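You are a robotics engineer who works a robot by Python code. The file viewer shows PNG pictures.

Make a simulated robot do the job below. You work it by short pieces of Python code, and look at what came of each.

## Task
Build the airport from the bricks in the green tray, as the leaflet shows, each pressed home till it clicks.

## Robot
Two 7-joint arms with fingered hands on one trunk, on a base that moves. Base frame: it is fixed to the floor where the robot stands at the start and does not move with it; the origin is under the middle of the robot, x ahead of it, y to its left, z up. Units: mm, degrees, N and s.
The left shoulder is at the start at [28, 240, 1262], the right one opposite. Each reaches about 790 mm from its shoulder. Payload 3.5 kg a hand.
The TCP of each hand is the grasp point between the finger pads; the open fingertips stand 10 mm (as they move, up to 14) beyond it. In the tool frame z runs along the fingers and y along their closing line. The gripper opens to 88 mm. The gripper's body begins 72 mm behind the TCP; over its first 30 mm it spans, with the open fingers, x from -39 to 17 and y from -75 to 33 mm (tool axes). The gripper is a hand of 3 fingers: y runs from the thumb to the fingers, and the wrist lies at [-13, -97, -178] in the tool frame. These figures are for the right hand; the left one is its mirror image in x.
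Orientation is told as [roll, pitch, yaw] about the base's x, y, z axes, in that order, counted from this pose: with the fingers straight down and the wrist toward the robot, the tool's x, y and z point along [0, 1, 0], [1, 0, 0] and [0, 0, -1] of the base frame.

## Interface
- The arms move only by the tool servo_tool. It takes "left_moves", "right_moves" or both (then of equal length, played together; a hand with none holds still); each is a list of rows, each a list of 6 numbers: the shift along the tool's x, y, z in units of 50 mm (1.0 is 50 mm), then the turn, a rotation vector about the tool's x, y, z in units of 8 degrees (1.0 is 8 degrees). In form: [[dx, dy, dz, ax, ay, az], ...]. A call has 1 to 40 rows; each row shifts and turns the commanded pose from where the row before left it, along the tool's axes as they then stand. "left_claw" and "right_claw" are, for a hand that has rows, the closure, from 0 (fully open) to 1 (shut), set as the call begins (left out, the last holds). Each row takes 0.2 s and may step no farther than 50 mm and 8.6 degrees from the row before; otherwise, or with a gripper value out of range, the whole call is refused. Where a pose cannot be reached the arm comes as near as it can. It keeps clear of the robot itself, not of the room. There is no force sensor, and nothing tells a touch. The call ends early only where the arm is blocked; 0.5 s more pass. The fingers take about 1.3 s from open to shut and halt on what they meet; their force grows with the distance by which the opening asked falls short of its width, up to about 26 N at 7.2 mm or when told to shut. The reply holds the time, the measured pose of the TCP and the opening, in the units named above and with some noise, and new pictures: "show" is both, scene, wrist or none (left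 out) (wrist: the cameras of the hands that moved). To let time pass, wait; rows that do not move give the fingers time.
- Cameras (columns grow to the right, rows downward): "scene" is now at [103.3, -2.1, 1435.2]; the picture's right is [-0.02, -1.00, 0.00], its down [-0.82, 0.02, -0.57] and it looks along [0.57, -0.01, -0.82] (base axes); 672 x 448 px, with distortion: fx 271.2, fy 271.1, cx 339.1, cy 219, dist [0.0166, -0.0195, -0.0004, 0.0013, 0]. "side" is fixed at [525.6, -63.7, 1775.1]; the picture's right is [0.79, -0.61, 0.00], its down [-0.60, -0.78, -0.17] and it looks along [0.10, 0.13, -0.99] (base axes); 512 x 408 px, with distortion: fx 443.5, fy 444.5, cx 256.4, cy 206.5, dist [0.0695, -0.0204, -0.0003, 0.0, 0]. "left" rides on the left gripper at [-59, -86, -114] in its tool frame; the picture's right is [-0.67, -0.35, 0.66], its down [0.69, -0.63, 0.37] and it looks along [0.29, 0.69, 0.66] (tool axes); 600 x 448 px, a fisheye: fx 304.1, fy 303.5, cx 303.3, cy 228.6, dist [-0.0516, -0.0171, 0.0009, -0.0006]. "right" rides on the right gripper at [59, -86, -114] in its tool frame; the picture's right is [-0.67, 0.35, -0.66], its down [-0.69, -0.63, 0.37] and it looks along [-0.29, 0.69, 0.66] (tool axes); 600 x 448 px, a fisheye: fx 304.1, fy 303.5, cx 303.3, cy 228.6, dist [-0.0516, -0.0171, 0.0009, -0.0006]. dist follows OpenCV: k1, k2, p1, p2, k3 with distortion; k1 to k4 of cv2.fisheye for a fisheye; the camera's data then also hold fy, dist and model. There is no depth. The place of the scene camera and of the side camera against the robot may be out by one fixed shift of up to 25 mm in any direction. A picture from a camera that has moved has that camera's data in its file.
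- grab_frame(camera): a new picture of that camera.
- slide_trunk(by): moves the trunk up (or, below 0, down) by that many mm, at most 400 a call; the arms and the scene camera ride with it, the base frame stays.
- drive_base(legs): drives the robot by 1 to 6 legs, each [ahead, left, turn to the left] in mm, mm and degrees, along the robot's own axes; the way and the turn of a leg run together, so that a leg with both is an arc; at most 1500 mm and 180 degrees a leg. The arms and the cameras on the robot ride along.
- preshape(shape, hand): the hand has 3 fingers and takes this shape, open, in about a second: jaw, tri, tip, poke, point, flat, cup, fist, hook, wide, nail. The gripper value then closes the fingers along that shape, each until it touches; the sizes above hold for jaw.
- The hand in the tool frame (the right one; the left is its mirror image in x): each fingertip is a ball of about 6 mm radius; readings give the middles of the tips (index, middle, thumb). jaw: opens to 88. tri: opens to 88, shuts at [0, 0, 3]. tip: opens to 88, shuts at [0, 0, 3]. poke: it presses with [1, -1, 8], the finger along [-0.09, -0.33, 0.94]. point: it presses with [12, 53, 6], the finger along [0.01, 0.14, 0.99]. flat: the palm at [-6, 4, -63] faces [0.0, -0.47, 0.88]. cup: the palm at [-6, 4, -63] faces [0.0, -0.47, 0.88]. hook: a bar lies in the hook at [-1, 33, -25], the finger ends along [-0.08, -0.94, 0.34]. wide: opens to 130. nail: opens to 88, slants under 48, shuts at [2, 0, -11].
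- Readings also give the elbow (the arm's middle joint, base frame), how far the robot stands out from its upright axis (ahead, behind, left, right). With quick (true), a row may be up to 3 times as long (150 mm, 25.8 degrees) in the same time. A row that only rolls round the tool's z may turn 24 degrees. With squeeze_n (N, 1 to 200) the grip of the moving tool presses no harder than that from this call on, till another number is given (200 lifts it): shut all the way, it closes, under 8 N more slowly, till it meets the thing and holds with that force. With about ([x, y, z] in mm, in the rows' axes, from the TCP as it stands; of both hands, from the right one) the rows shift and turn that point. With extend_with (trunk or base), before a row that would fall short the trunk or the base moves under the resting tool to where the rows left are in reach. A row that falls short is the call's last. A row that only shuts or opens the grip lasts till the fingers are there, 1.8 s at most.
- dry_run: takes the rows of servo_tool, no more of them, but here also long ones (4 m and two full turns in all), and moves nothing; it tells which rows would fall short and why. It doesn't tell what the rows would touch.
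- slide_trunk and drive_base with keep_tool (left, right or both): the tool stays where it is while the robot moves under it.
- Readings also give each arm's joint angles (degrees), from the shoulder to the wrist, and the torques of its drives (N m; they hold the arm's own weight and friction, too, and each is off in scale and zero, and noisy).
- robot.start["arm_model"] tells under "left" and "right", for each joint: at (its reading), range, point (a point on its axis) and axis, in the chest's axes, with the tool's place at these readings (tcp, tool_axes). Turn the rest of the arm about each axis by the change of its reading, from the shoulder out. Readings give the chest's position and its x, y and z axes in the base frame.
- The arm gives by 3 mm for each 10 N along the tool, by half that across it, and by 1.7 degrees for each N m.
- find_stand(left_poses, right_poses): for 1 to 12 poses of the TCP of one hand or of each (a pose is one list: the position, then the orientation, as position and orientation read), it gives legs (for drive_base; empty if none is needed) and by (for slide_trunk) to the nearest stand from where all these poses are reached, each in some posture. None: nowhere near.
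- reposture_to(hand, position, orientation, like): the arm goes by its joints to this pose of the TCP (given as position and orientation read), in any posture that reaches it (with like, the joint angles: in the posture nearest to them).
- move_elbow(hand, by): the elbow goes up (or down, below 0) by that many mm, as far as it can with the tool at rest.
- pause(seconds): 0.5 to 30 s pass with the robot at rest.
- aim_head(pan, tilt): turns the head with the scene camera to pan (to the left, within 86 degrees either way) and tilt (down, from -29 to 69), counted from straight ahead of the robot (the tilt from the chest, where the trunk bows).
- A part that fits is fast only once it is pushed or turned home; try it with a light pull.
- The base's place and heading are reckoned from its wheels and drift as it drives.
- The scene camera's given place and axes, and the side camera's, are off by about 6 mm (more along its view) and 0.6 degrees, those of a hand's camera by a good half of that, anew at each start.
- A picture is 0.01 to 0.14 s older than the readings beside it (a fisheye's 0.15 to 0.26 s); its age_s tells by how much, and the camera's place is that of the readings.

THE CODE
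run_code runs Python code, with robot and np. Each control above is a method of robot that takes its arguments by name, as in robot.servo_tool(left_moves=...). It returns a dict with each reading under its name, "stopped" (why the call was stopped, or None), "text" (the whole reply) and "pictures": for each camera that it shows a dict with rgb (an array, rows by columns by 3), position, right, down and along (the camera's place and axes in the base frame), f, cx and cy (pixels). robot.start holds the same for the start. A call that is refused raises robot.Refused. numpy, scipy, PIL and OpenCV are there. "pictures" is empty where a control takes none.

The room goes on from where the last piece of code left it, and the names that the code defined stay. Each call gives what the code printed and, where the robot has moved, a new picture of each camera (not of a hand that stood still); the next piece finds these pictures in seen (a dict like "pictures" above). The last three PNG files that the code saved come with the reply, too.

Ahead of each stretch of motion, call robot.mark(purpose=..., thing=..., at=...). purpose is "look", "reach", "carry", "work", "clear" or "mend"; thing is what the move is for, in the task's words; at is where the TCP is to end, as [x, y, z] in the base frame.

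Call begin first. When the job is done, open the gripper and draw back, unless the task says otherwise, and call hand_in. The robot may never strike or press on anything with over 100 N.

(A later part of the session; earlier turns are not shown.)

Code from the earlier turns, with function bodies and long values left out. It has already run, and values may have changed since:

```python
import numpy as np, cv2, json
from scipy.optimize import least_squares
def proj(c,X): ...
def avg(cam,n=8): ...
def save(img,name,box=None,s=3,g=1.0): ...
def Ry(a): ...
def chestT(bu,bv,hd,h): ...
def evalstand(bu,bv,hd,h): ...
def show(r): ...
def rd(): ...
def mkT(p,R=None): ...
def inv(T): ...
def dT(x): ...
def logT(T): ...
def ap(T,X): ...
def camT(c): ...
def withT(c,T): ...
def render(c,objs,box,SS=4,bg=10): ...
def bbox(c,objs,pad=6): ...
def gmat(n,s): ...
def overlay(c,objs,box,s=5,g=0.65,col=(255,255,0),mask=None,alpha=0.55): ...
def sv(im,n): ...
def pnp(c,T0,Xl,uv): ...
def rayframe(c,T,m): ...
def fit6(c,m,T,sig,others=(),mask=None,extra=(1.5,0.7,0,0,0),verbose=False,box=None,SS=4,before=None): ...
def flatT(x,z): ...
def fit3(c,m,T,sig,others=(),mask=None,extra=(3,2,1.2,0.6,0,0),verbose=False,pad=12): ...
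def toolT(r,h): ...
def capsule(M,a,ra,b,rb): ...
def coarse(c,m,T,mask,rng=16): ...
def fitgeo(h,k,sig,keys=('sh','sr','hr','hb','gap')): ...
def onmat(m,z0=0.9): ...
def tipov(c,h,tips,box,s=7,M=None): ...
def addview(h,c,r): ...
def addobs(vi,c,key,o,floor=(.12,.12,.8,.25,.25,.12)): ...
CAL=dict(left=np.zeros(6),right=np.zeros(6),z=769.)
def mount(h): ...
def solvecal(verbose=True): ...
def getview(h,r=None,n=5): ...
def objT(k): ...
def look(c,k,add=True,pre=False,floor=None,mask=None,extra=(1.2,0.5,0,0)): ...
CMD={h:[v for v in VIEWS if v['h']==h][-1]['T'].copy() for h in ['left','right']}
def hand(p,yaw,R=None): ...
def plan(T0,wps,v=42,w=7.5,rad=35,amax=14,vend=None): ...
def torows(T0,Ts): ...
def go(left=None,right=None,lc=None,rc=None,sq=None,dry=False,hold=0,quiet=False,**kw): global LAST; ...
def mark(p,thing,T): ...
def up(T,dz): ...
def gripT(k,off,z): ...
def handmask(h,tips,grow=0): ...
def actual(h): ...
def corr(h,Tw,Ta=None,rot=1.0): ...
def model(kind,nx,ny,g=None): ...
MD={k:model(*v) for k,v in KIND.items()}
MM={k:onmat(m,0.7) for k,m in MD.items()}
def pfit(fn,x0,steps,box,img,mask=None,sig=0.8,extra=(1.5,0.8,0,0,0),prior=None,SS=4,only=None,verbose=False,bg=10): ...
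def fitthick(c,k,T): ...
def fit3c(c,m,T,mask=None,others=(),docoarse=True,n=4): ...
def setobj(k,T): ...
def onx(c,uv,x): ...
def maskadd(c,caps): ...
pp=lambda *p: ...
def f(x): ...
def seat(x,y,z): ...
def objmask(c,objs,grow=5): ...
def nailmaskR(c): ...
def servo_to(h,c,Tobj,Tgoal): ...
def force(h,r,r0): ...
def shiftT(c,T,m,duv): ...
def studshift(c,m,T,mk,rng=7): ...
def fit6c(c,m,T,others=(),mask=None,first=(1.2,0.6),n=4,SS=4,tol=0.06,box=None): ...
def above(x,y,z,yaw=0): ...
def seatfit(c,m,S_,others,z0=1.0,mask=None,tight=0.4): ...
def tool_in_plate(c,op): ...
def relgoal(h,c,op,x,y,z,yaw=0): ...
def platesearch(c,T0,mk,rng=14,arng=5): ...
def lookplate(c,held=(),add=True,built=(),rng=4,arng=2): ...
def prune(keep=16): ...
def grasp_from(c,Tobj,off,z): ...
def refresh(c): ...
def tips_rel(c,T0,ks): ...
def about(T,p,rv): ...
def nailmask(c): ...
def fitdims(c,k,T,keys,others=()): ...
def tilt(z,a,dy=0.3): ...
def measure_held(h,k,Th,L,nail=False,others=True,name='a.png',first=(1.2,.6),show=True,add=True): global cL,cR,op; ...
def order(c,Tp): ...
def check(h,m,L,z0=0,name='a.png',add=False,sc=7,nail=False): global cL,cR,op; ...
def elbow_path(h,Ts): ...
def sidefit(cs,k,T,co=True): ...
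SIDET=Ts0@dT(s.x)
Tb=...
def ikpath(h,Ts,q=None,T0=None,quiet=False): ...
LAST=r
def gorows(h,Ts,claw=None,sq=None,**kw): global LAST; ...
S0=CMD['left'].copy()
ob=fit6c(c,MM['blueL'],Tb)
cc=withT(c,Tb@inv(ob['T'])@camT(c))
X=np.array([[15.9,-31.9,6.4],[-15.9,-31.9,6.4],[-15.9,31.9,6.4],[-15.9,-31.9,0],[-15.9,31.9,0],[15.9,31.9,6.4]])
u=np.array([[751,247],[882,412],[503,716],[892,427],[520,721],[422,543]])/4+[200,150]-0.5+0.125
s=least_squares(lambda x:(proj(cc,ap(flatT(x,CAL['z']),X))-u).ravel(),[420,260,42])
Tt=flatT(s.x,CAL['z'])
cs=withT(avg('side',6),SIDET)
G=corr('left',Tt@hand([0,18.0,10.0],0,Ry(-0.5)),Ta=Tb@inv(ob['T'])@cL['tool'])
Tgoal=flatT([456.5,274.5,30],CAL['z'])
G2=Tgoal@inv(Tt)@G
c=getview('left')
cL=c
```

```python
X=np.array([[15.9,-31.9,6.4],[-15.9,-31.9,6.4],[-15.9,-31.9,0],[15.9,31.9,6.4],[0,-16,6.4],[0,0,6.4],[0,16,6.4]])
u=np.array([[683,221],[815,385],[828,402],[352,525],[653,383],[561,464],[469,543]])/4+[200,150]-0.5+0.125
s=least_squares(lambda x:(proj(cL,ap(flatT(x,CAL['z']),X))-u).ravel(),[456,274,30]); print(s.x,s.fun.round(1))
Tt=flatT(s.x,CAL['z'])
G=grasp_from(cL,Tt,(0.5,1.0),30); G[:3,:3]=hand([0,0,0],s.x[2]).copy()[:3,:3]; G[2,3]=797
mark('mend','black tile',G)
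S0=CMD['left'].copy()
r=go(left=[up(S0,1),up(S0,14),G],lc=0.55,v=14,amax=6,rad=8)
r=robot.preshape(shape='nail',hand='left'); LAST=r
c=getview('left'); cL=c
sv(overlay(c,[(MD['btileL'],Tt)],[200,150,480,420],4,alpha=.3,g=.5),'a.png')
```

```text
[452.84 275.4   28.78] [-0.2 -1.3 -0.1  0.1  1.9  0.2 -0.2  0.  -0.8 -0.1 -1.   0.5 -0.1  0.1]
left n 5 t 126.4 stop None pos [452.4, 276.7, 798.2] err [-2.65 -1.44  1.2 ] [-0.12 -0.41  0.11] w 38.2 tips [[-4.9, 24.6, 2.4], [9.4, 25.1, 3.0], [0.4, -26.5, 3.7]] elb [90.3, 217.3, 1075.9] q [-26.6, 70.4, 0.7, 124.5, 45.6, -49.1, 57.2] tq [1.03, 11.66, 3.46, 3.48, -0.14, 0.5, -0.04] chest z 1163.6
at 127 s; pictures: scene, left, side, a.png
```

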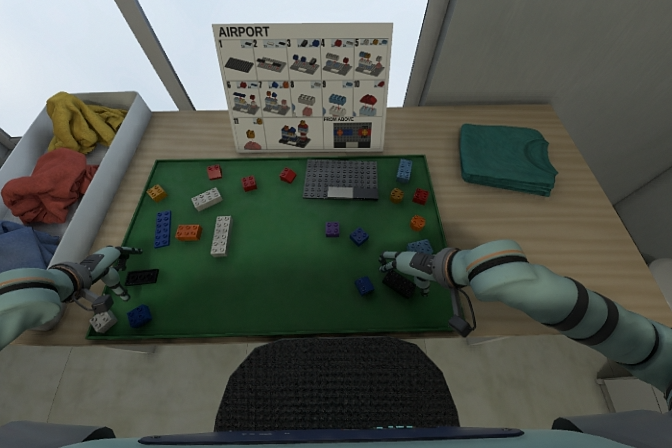

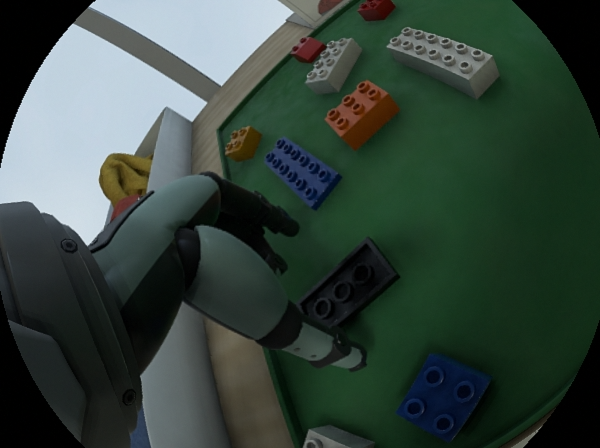

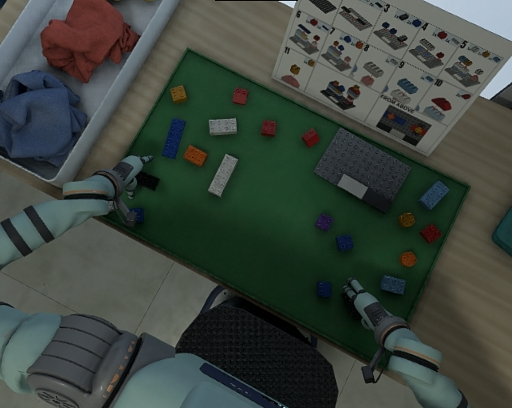

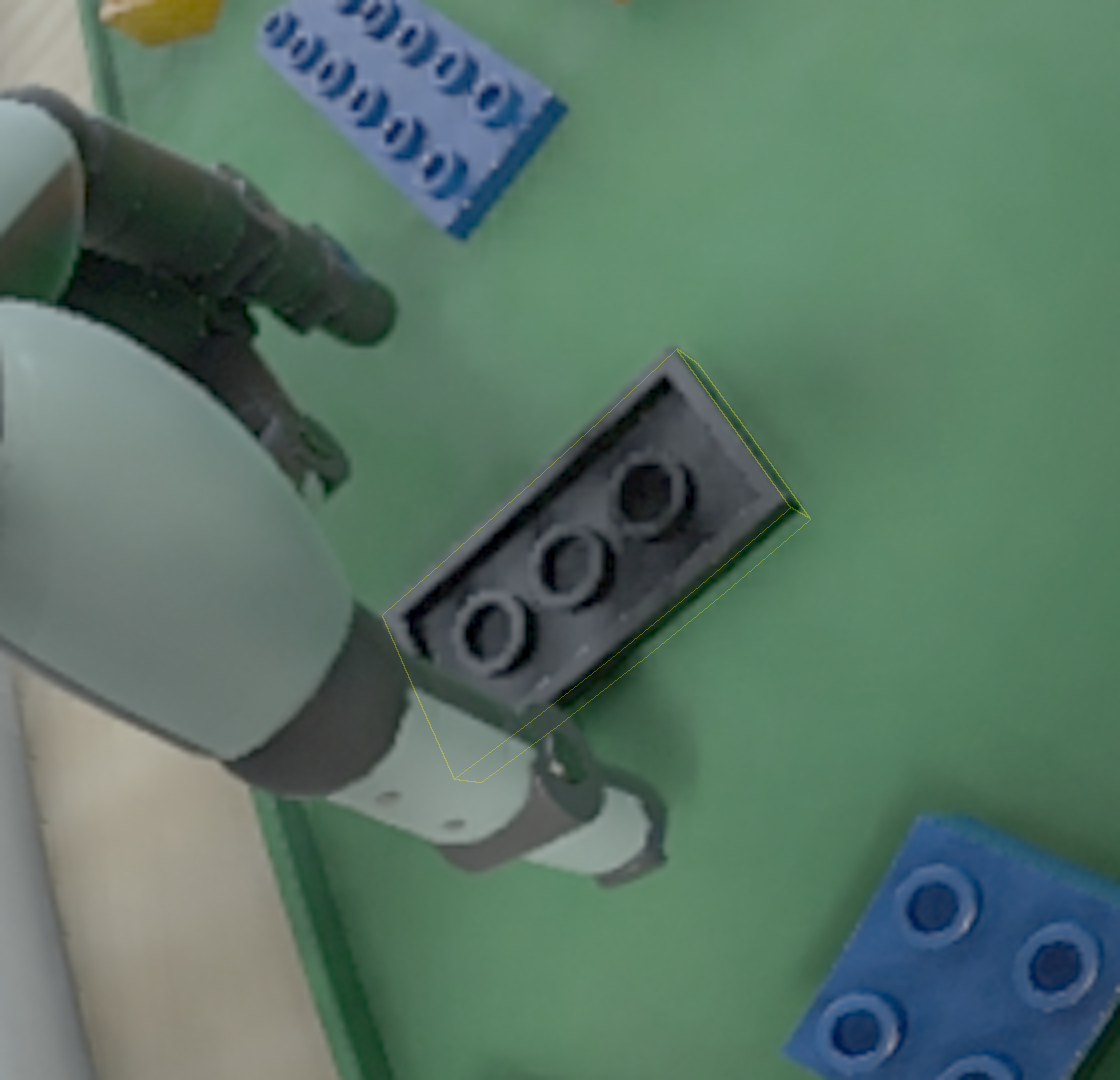

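```python
Tt=Tt@dT([0.8,0,0,0,0,0])
G=grasp_from(cL,Tt,(0.5,1.0),-5.6); G[2,3]=759.2; r0=LAST
mark('mend','black tile',G)
r=go(left=[up(G,26),G],lc=0.555,v=9,amax=4); print(force('left',r,r0))
r=gorows('left',[G,G],claw=0.79,sq=5)
c=getview('left'); c1=c
save(c['rgb'],'a.png',[200,150,440,390],4,0.5)
```

```text
left n 7 t 129.2 stop None pos [452.7, 277.8, 761.2] err [-2.3  -1.27  2.  ] [-0.02 -0.24  0.22] w 40.4 tips [[-1.0, 26.0, -10.8], [8.0, -3.0, -40.0], [-0.2, -27.6, -12.4]] elb [96.7, 211.9, 1044.9] q [-22.6, 65.6, -5.1, 119.3, 41.2, -47.3, 54.3] tq [-0.03, 11.11, 2.07, 3.05, 0.1, -0.06, -0.02] chest z 1163.7
[3.67 0.04 0.53]
left t 130.1 stop None pos [452.9, 277.6, 760.5] err [-2.1  -1.47  1.3 ] w 29.1 tips [[-0.8, 19.9, -11.4], [7.6, -3.1, -42.8], [-1.1, -20.0, -12.4]] tq [0.36, 10.3, 2.68, 3.43, -0.07, 0.15, -0.01]
at 130 s; pictures: scene, left, side, a.png
```

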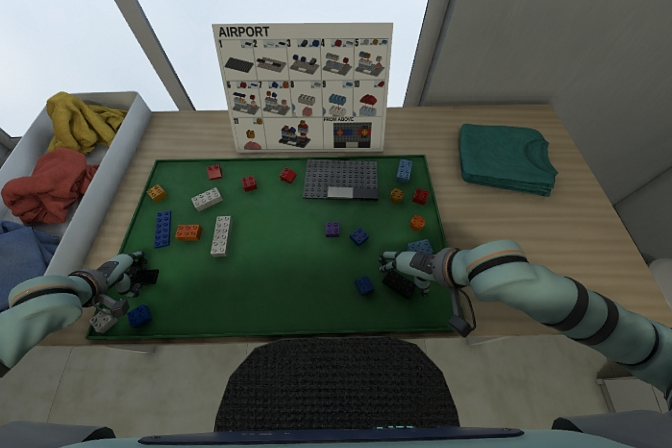

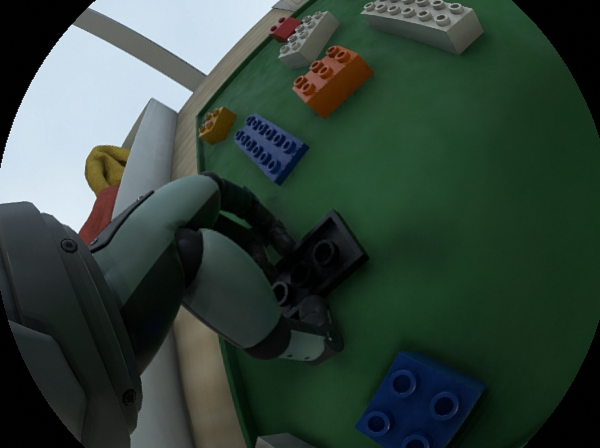

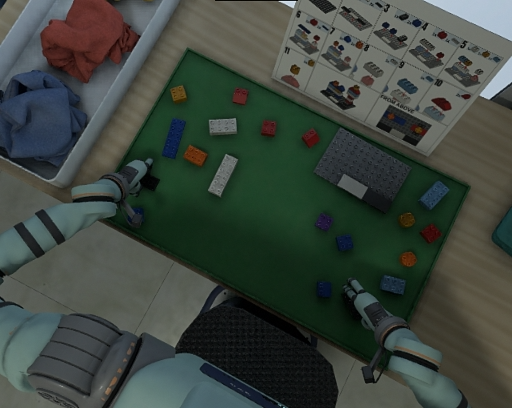

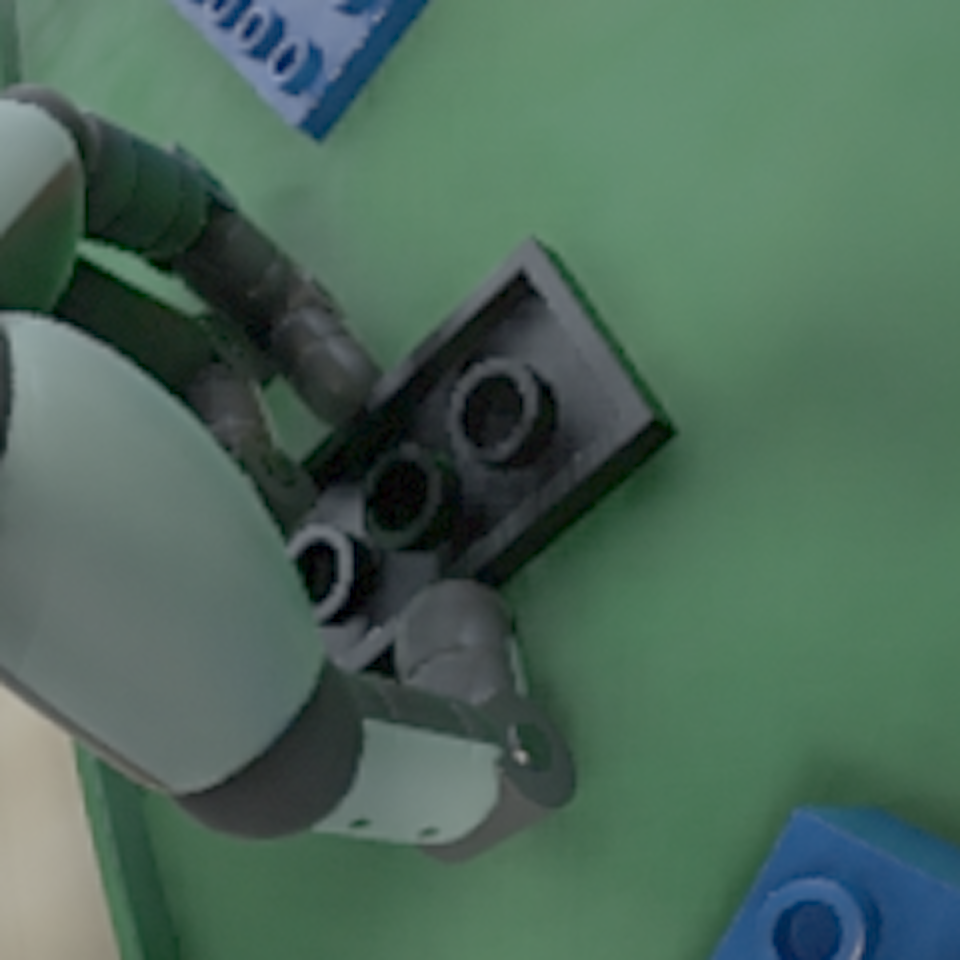

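```python
S0=CMD['left'].copy(); mark('mend','black tile',up(S0,8))
r=gorows('left',[up(S0,4),up(S0,8),up(S0,8),up(S0,8)])
c=getview('left'); cL=c
save(c['rgb'],'a.png',[200,150,440,390],4,0.5)
cs=withT(avg('side',6),SIDET); csc=avg('scene',6)
save(csc['rgb'],'c.png',[95,235,185,325],9,0.5)
```

```text
left t 131.4 stop None pos [452.8, 277.1, 766.9] err [-2.2  -1.97 -0.3 ] w 16.9 tips [[-1.6, 13.2, -11.9], [7.0, -2.7, -47.8], [-2.1, -14.0, -11.5]] tq [0.75, 11.82, 2.82, 3.84, -0.05, 0.25, 0.0]
at 131 s; pictures: scene, left, side, a.png, c.png
```

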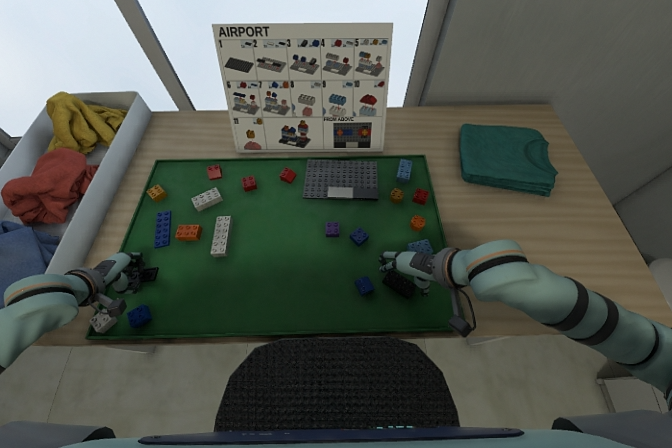

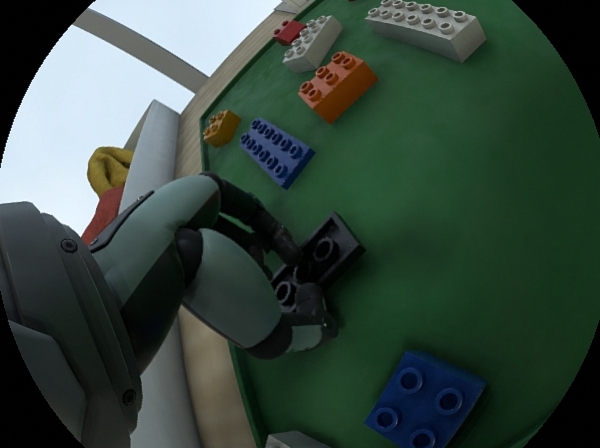

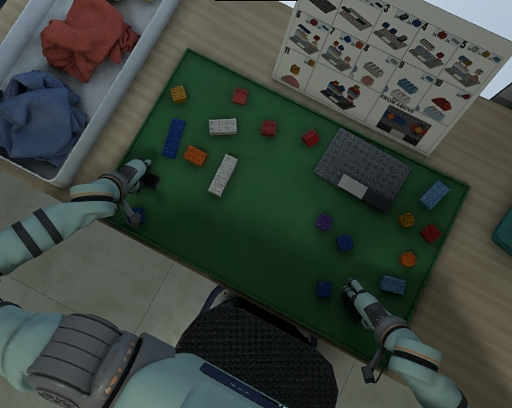

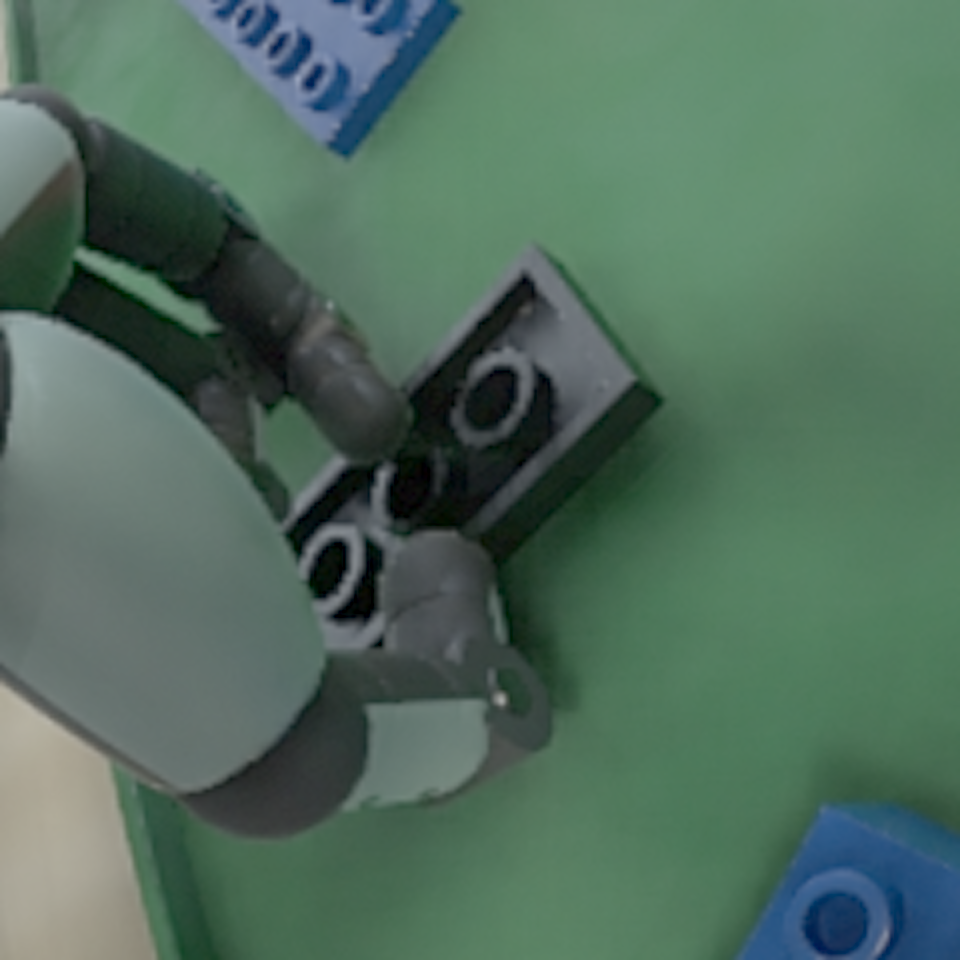

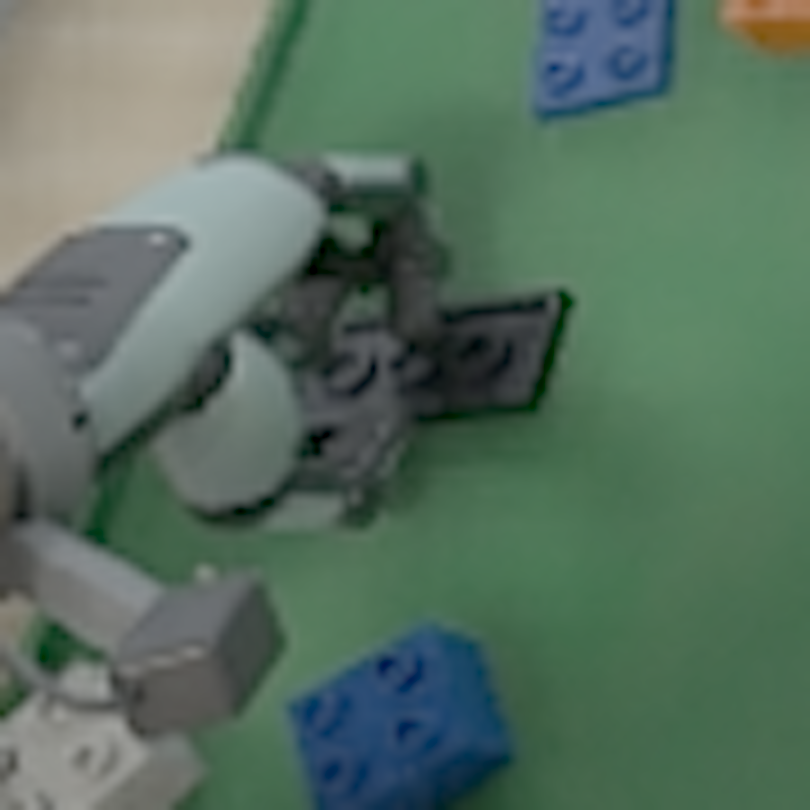

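```python
def pnpfit(c,X,u,T0,wt=None):
    wt=np.ones((len(X),1)) if wt is None else np.array(wt)[:,None]
    s=least_squares(lambda x:((proj(c,ap(T0@dT(x),np.array(X,float)))-u)*wt).ravel(),np.zeros(6)); print('res',s.fun.round(1)); return T0@dT(s.x)
X=[[15.9,-31.9,6.4],[-15.9,-31.9,6.4],[-15.9,-31.9,0],[0,-16,6.4],[0,0,6.4],[0,16,6.4],[15.9,-31.9,0]]
u=np.array([[533,242],[638,379],[664,400],[493,397],[408,490],[332,570],[560,265]])/4+[200,150]-0.5+0.125
Tf=pnpfit(cL,X,u,Tt@dT([0,0,3,0,10,0]),[1,1,1,1,.7,1,.3])
print('rel flat',logT(inv(Tt)@Tf)); box=np.array([[a,b,z] for a in(-16,16) for b in(-32,32) for z in(0,6.4)])
print(np.c_[box,ap(inv(Tt)@Tf,box)].round(1))
print('tips in tile',ap(inv(Tf)@cL['tool'],LAST['left_fingertips'])); print('tips in flat',ap(inv(Tt)@cL['tool'],LAST['left_fingertips']))
sv(overlay(cL,[(MD['btileL'],Tf)],[200,150,440,390],4,alpha=.35,g=.5),'a.png')
```

```text
res [-0.4  0.1 -0.7 -0.3  1.   0.3 -0.1  0.3  0.3 -0.5 -0.1 -0.2  0.2  0. ]
rel flat [ 3.7   1.56  1.   -0.3   9.71  4.12]
[[-16.  -32.    0.   -9.7 -31.5   3.7]
 [-16.  -32.    6.4  -8.7 -31.4  10. ]
 [-16.   32.    0.  -14.3  32.3   3.7]
 [-16.   32.    6.4 -13.3  32.4  10. ]
 [ 16.  -32.    0.   21.7 -29.2  -1.7]
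 [ 16.  -32.    6.4  22.8 -29.1   4.6]
 [ 16.   32.    0.   17.1  34.6  -1.7]
 [ 16.   32.    6.4  18.2  34.7   4.6]]
tips in tile [[  7.46  -2.33  13.26]
 [-13.56   7.26  46.15]
 [-19.27  -0.93   8.36]]
tips in flat [[ 13.43  -0.08  12.8 ]
 [ -2.38   8.36  48.78]
 [-13.77  -0.63  12.48]]
at 131 s; pictures: a.png
```

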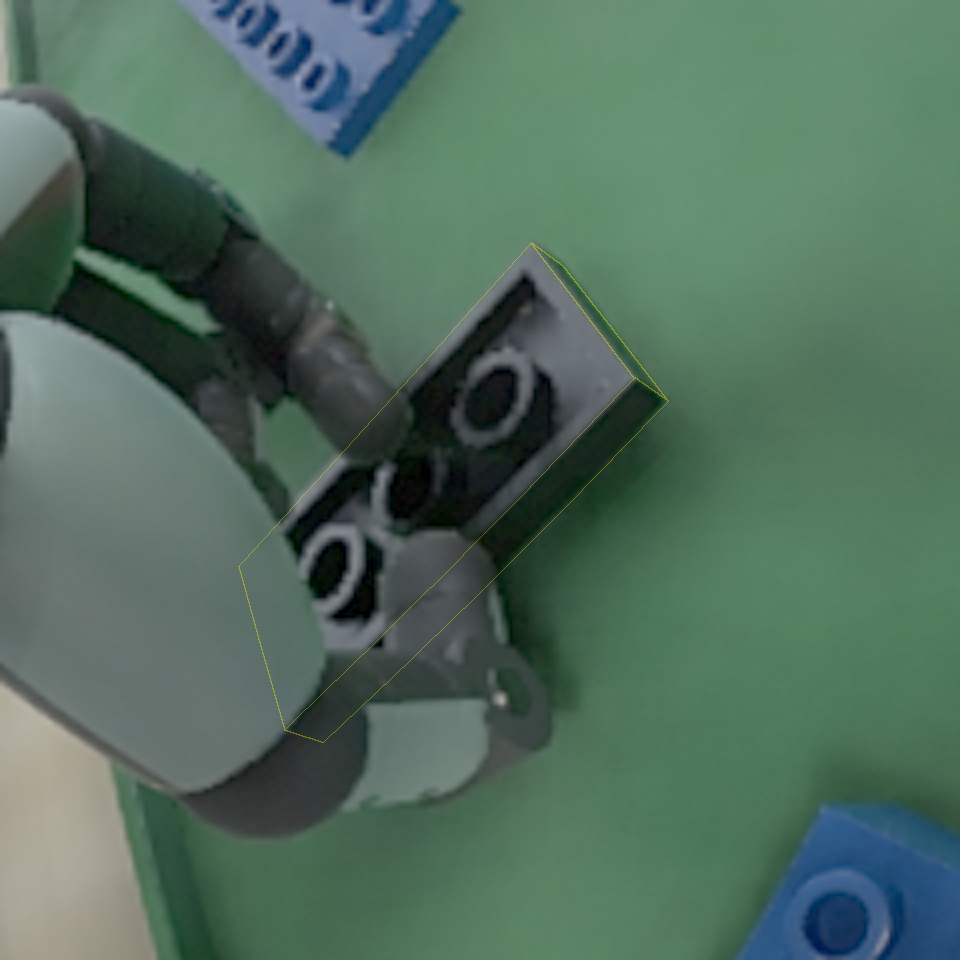

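```python
S0=CMD['left'].copy(); mark('mend','black tile',S0)
r=gorows('left',[S0,S0,S0],claw=0.89,sq=5)
c=getview('left'); cL=c
save(c['rgb'],'a.png',[200,150,440,390],4,0.5)
csc=avg('scene',6); save(csc['rgb'],'c.png',[95,235,185,325],9,0.5)
```

```text
left t 132.4 stop None pos [452.4, 277.4, 767.0] err [-2.6  -1.67 -0.2 ] w 9.5 tips [[-3.0, 9.4, -11.2], [7.3, -3.4, -39.3], [-2.3, -10.9, -11.9]] tq [1.28, 11.9, 3.36, 4.02, -0.11, 0.37, -0.01]
at 133 s; pictures: scene, left, side, a.png, c.png
```

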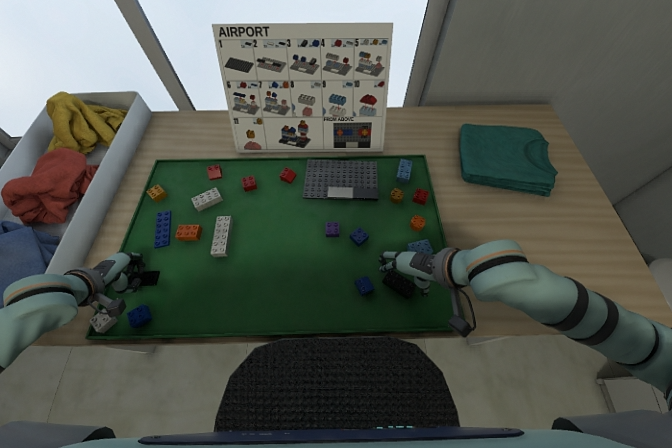

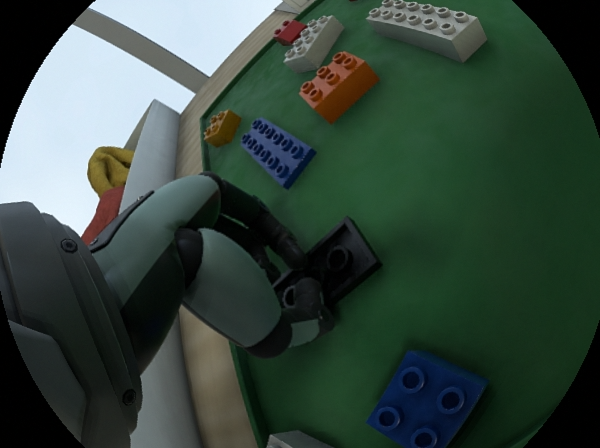

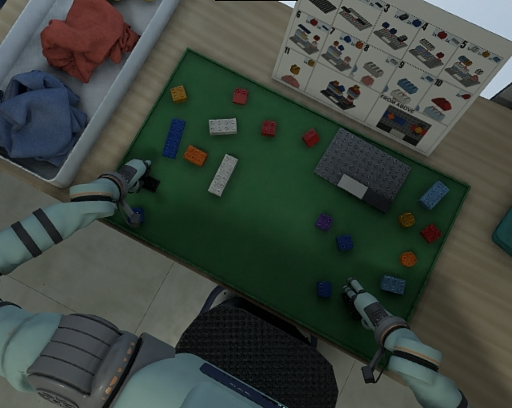

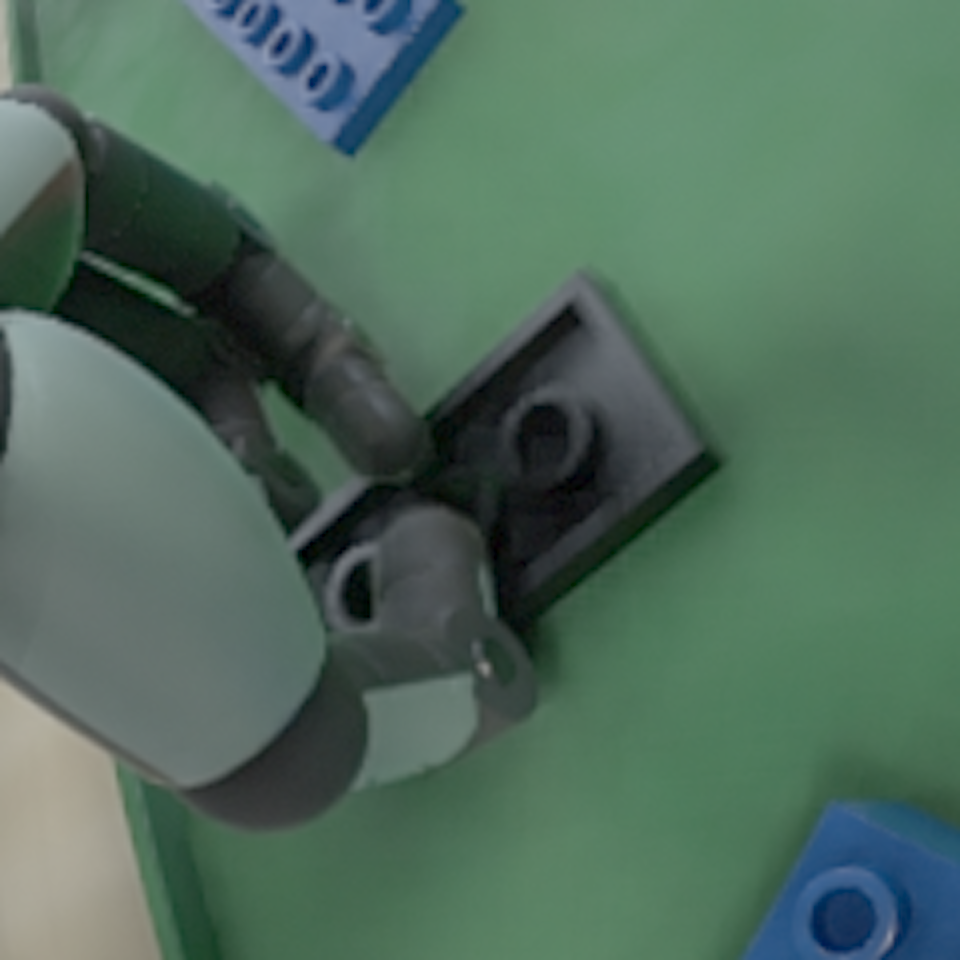

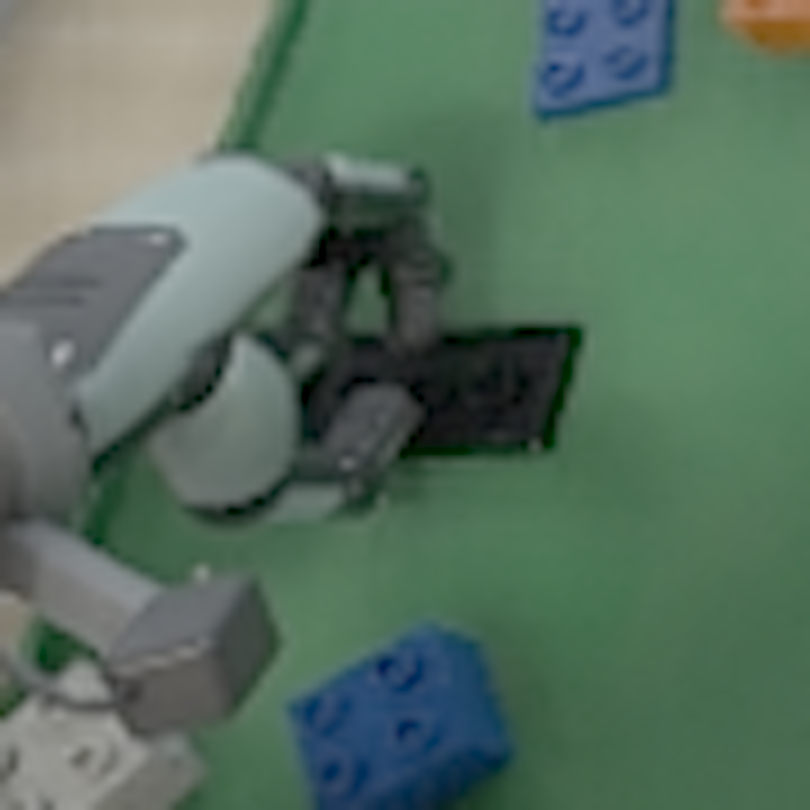

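```python
X=np.array([[15.9,-31.9,6.4],[-15.9,-31.9,6.4],[-15.9,-31.9,0],[0,-16,6.4],[0,16,6.4]])
u=np.array([[585,268],[705,448],[722,462],[547,433],[368,585]])/4+[200,150]-0.5+0.125
s=least_squares(lambda x:(proj(cL,ap(flatT(x,CAL['z']),X))-u).ravel(),[453,275,30]); print(s.x,s.fun.round(1))
Tt=flatT(s.x,CAL['z']); print('tool in tile',ap(inv(Tt),cL['tool'][:3,3]))
G=grasp_from(cL,Tt,(0.6,1.2),-5.6); G[2,3]=759.0; r0=LAST
mark('mend','black tile',G)
r=gorows('left',[up(CMD['left'],1.5),up(G,10),up(G,10),up(G,7),up(G,3),G],claw=0.555,sq=10)
print(force('left',r,r0))
c=getview('left'); cL=c
sv(overlay(c,[(MD['btileL'],Tt)],[200,150,440,390],4,alpha=.3,g=.5),'a.png')
print('tips in tile',ap(inv(Tt)@c['tool'],LAST['left_fingertips']))
```

```text
[452.   274.21  26.25] [-0.3 -1.9 -0.2  0.2  2.1  0.4 -1.1  0.4 -1.3  0.5]
tool in tile [1.97 2.7  1.16]
left t 134.4 stop None pos [452.8, 276.4, 761.9] err [-1.63 -0.72  2.9 ] w 39.6 tips [[-1.2, 26.4, -10.5], [7.3, -3.4, -39.3], [-1.0, -26.4, -10.9]] tq [0.2, 10.8, 1.98, 2.31, 0.01, -0.12, -0.08]
[-1.14 -0.91  6.78]
tips in tile [[ 28.01  -0.34   5.76]
 [ -1.97   8.15  34.37]
 [-24.79  -0.05   5.8 ]]
at 134 s; pictures: scene, left, side, a.png
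```

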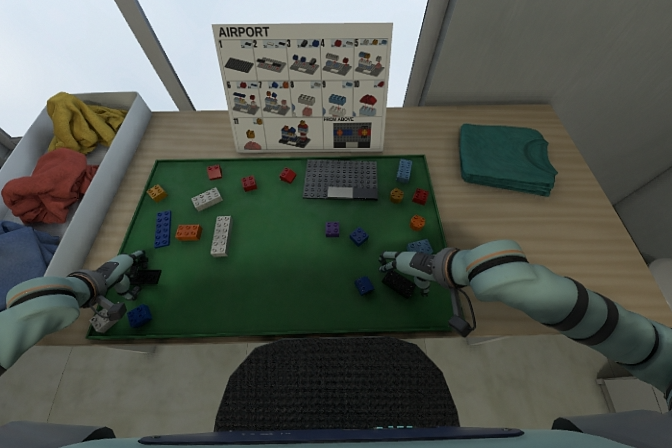

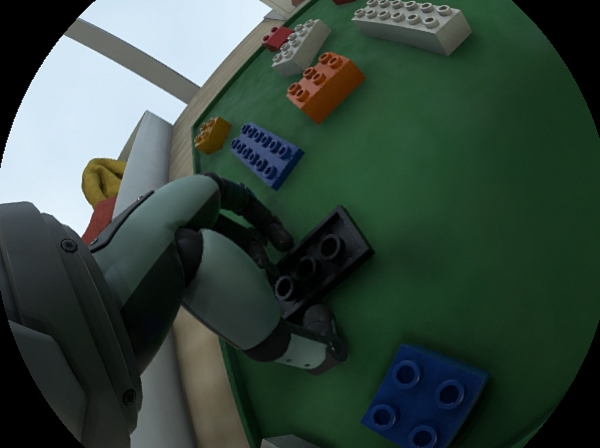

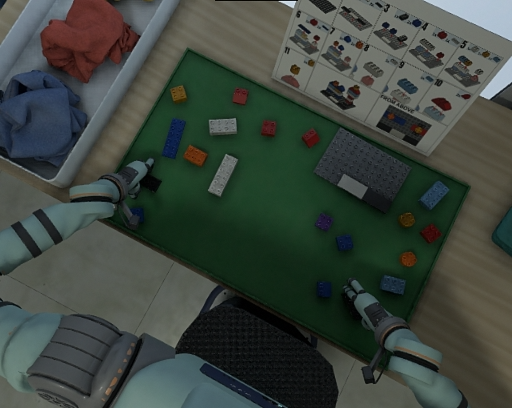

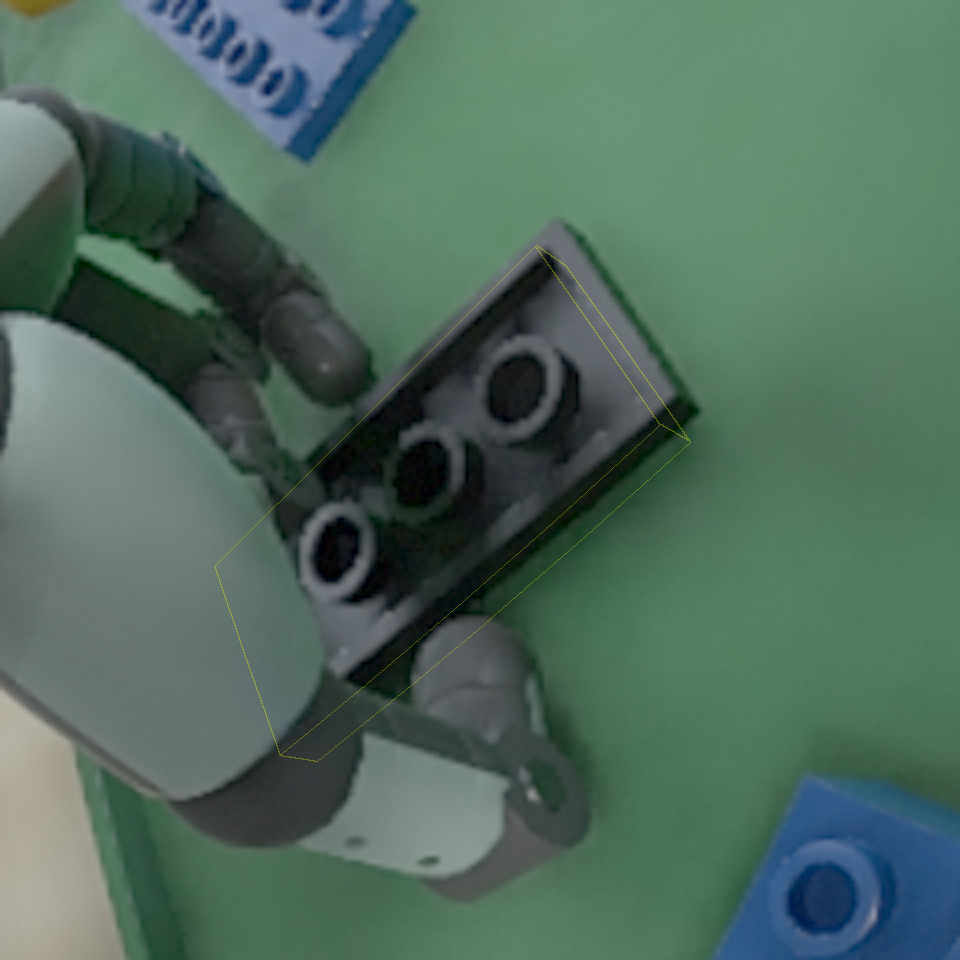

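```python
X=np.array([[15.9,-31.9,6.4],[-15.9,-31.9,6.4],[0,-16,6.4],[0,0,6.4],[0,16,6.4]])
u=np.array([[558,219],[683,398],[517,387],[423,470],[337,548]])/4+[200,150]-0.5+0.125
s=least_squares(lambda x:(proj(cL,ap(flatT(x,CAL['z']),X))-u).ravel(),[453,275,30]); print(s.x,s.fun.round(1))
Tt=flatT(s.x,CAL['z']); tp=ap(inv(Tt)@cL['tool'],LAST['left_fingertips']); print(tp)
print({k:v for k,v in MM['btileL'].items() if np.size(v)<8}, MM['btileL']['Q'][...,2].min(), MD['btileL']['Q'][...,2].min())
```

```text
[455.89 271.47  23.71] [ 0.6 -1.4 -0.5 -0.1  0.1  0.4 -0.   0.7 -0.3  0.3]
[[ 25.55   4.97   5.76]
 [ -4.78  12.13  34.37]
 [-27.21   2.92   5.8 ]]
{'kind': 'tile', 'nx': 2, 'ny': 4, 'h': 6.4, 'st': array([], shape=(0, 3), dtype=float64), 'g': {'p': 16.0, 'gap': 0.15, 'sr': 4.65, 'sh': 4.3, 'hr': 2.9, 'hb': 19.2, 'hp': 6.4, 'lip': 3.4}, 'nl': 5} 0.7 0.0
at 134 s; pictures: none, as the robot has not moved
```

```python
G=grasp_from(cL,Tt,(0.3,0.9),-5.6); G[2,3]=759.3
mark('mend','black tile',G)
r=gorows('left',[up(G,2.5),G])
r=gorows('left',[G,G],claw=0.695,sq=5)
S0=CMD['left'].copy()
r=gorows('left',[up(S0,4),up(S0,12),up(S0,12)])
c=getview('left'); cL=c
save(c['rgb'],'a.png',[200,150,440,390],4,0.5)
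```

```text
left t 135.1 stop None pos [455.4, 272.7, 759.9] err [-1.72 -1.05  0.6 ] w 39.5 tips [[-1.2, 26.4, -10.5], [7.3, -3.4, -39.3], [-0.4, -26.2, -10.9]] tq [0.06, 9.52, 1.54, 2.93, 0.2, 0.04, -0.07]
left t 136.0 stop None pos [455.2, 272.1, 760.7] err [-1.92 -1.65  1.4 ] w 29.9 tips [[-1.5, 20.6, -11.4], [7.3, -3.4, -39.3], [-1.5, -21.2, -11.8]] tq [0.17, 10.45, 1.88, 2.73, 0.09, -0.1, -0.05]
left t 137.1 stop None pos [456.0, 273.4, 771.1] err [-1.12 -0.35 -0.2 ] w 26.8 tips [[-0.8, 18.5, -10.5], [7.3, -3.4, -39.3], [-0.8, -19.9, -12.1]] tq [1.2, 12.21, 3.5, 3.92, -0.11, 0.45, -0.01]
at 138 s; pictures: scene, left, side, a.png
```

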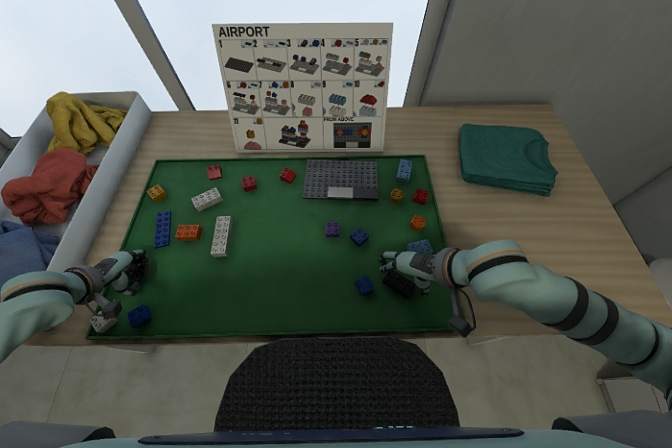

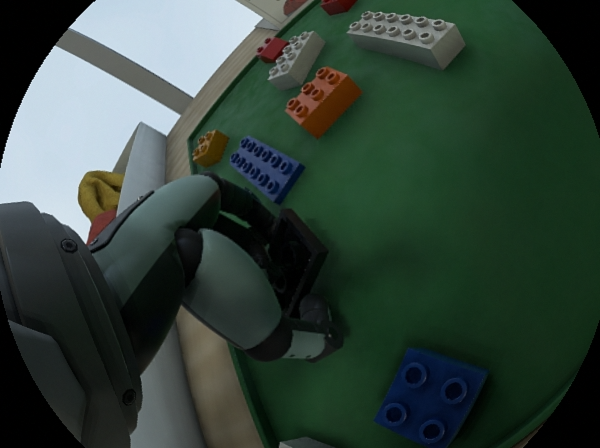

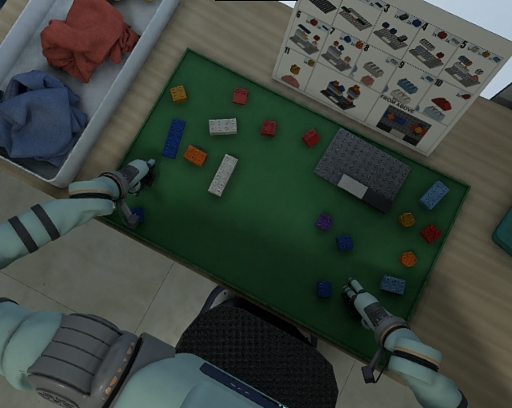

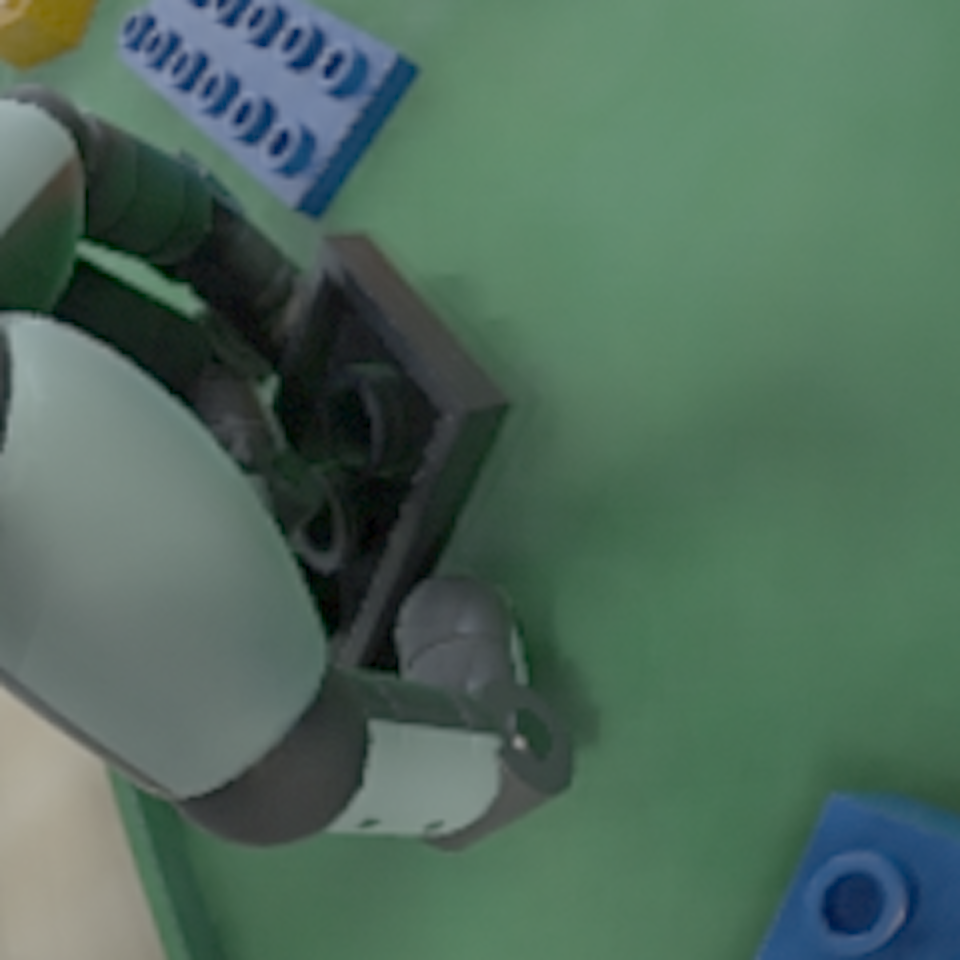

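```python
c=getview('left',n=8); cL=c
save(c['rgb'],'a.png',[250,195,350,335],8,0.45)
cs=withT(avg('side',8),SIDET); csc=avg('scene',8)
save(csc['rgb'],'c.png',[95,235,185,325],9,0.45); save(cs['rgb'],'b.png',[110,145,180,215],12,0.45)
```

```text
at 140 s; pictures: a.png, c.png, b.png
```

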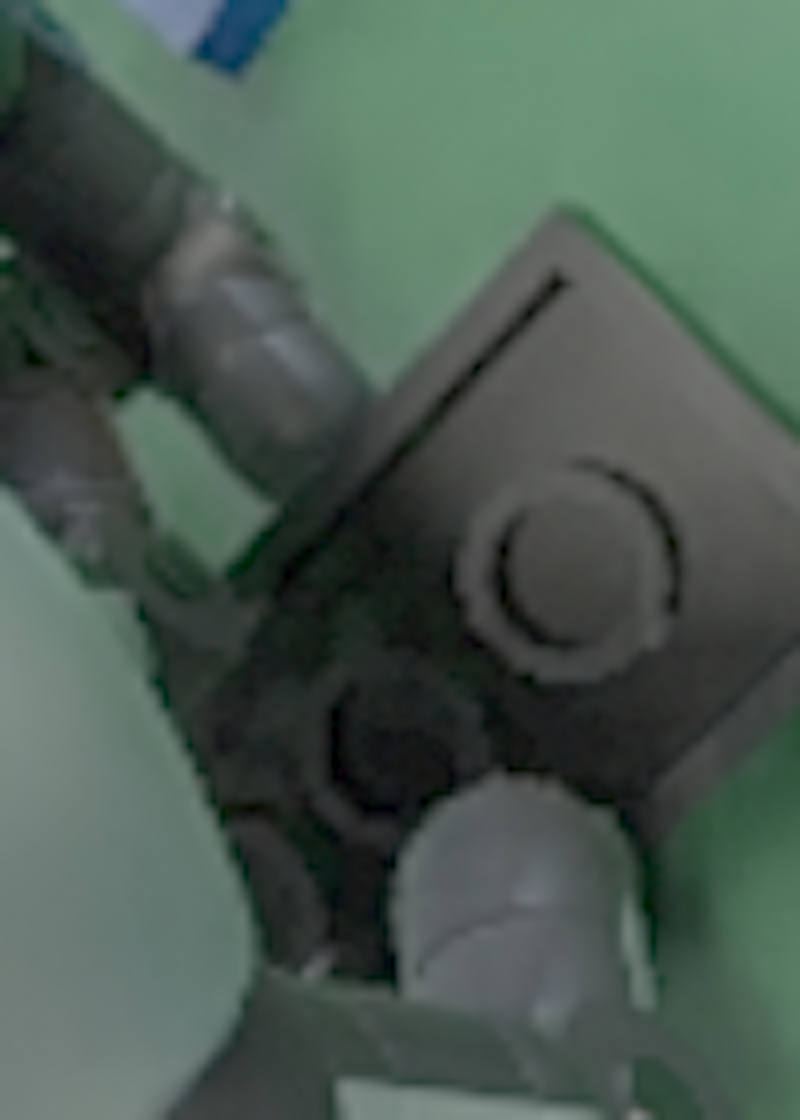

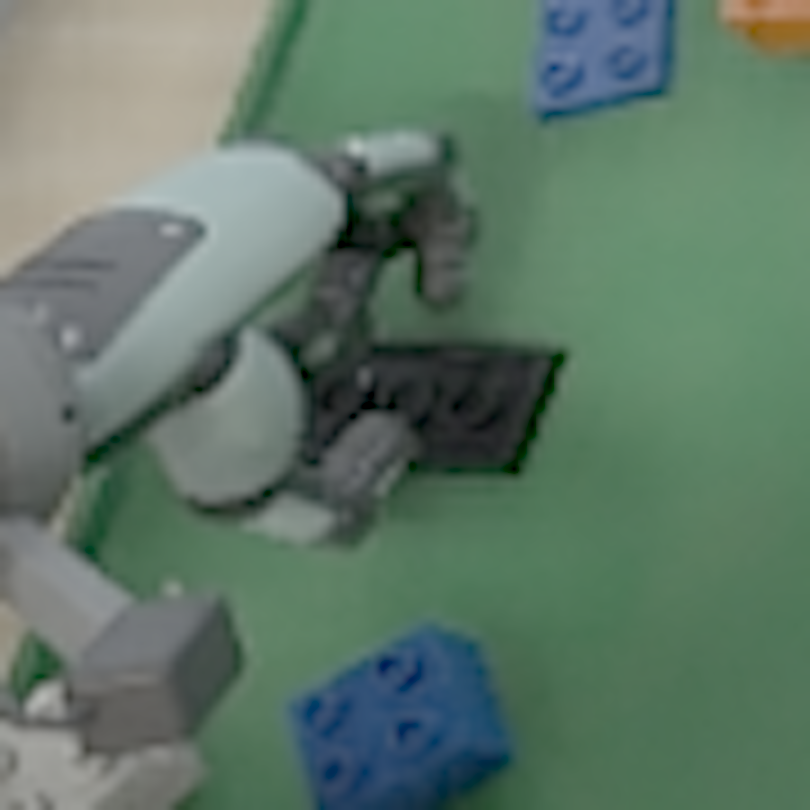

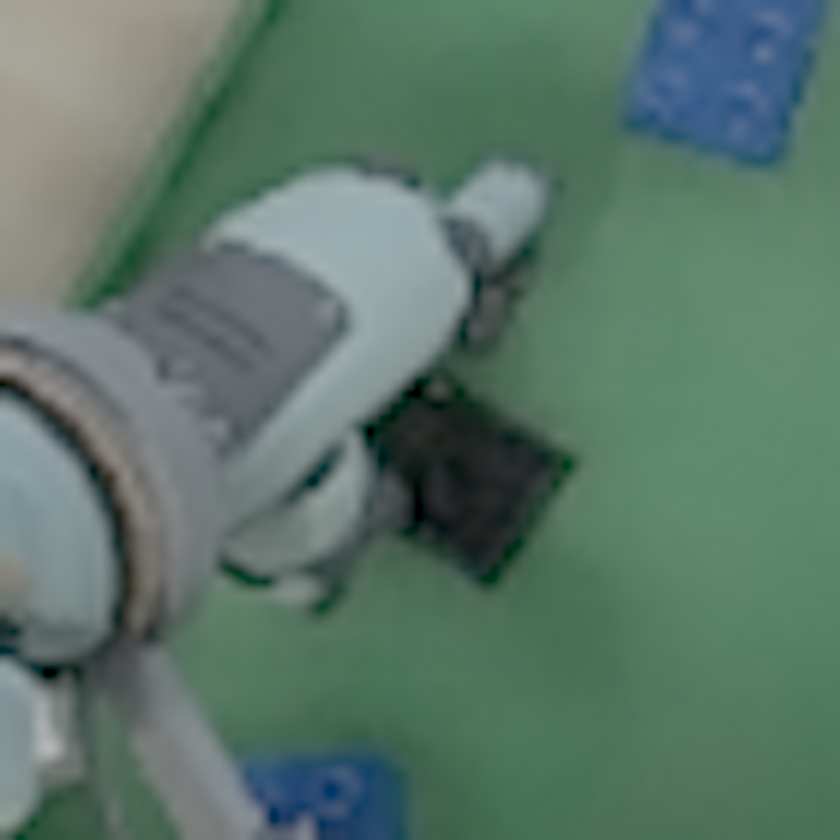

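```python
r=robot.pause(seconds=0.5); LAST=r
c=getview('left',n=8); cL=c
save(c['rgb'],'a.png',[170,170,410,448],4,0.5)
save(c['rgb'],'b.png',[160,100,280,200],9,0.6)
print(LAST['left_fingertips'],LAST['left_width'])
```

```text
[[-0.8, 18.5, -10.5], [7.3, -3.4, -39.3], [-0.8, -19.9, -12.1]] 26.9
at 140 s; pictures: scene, side, a.png, b.png
```

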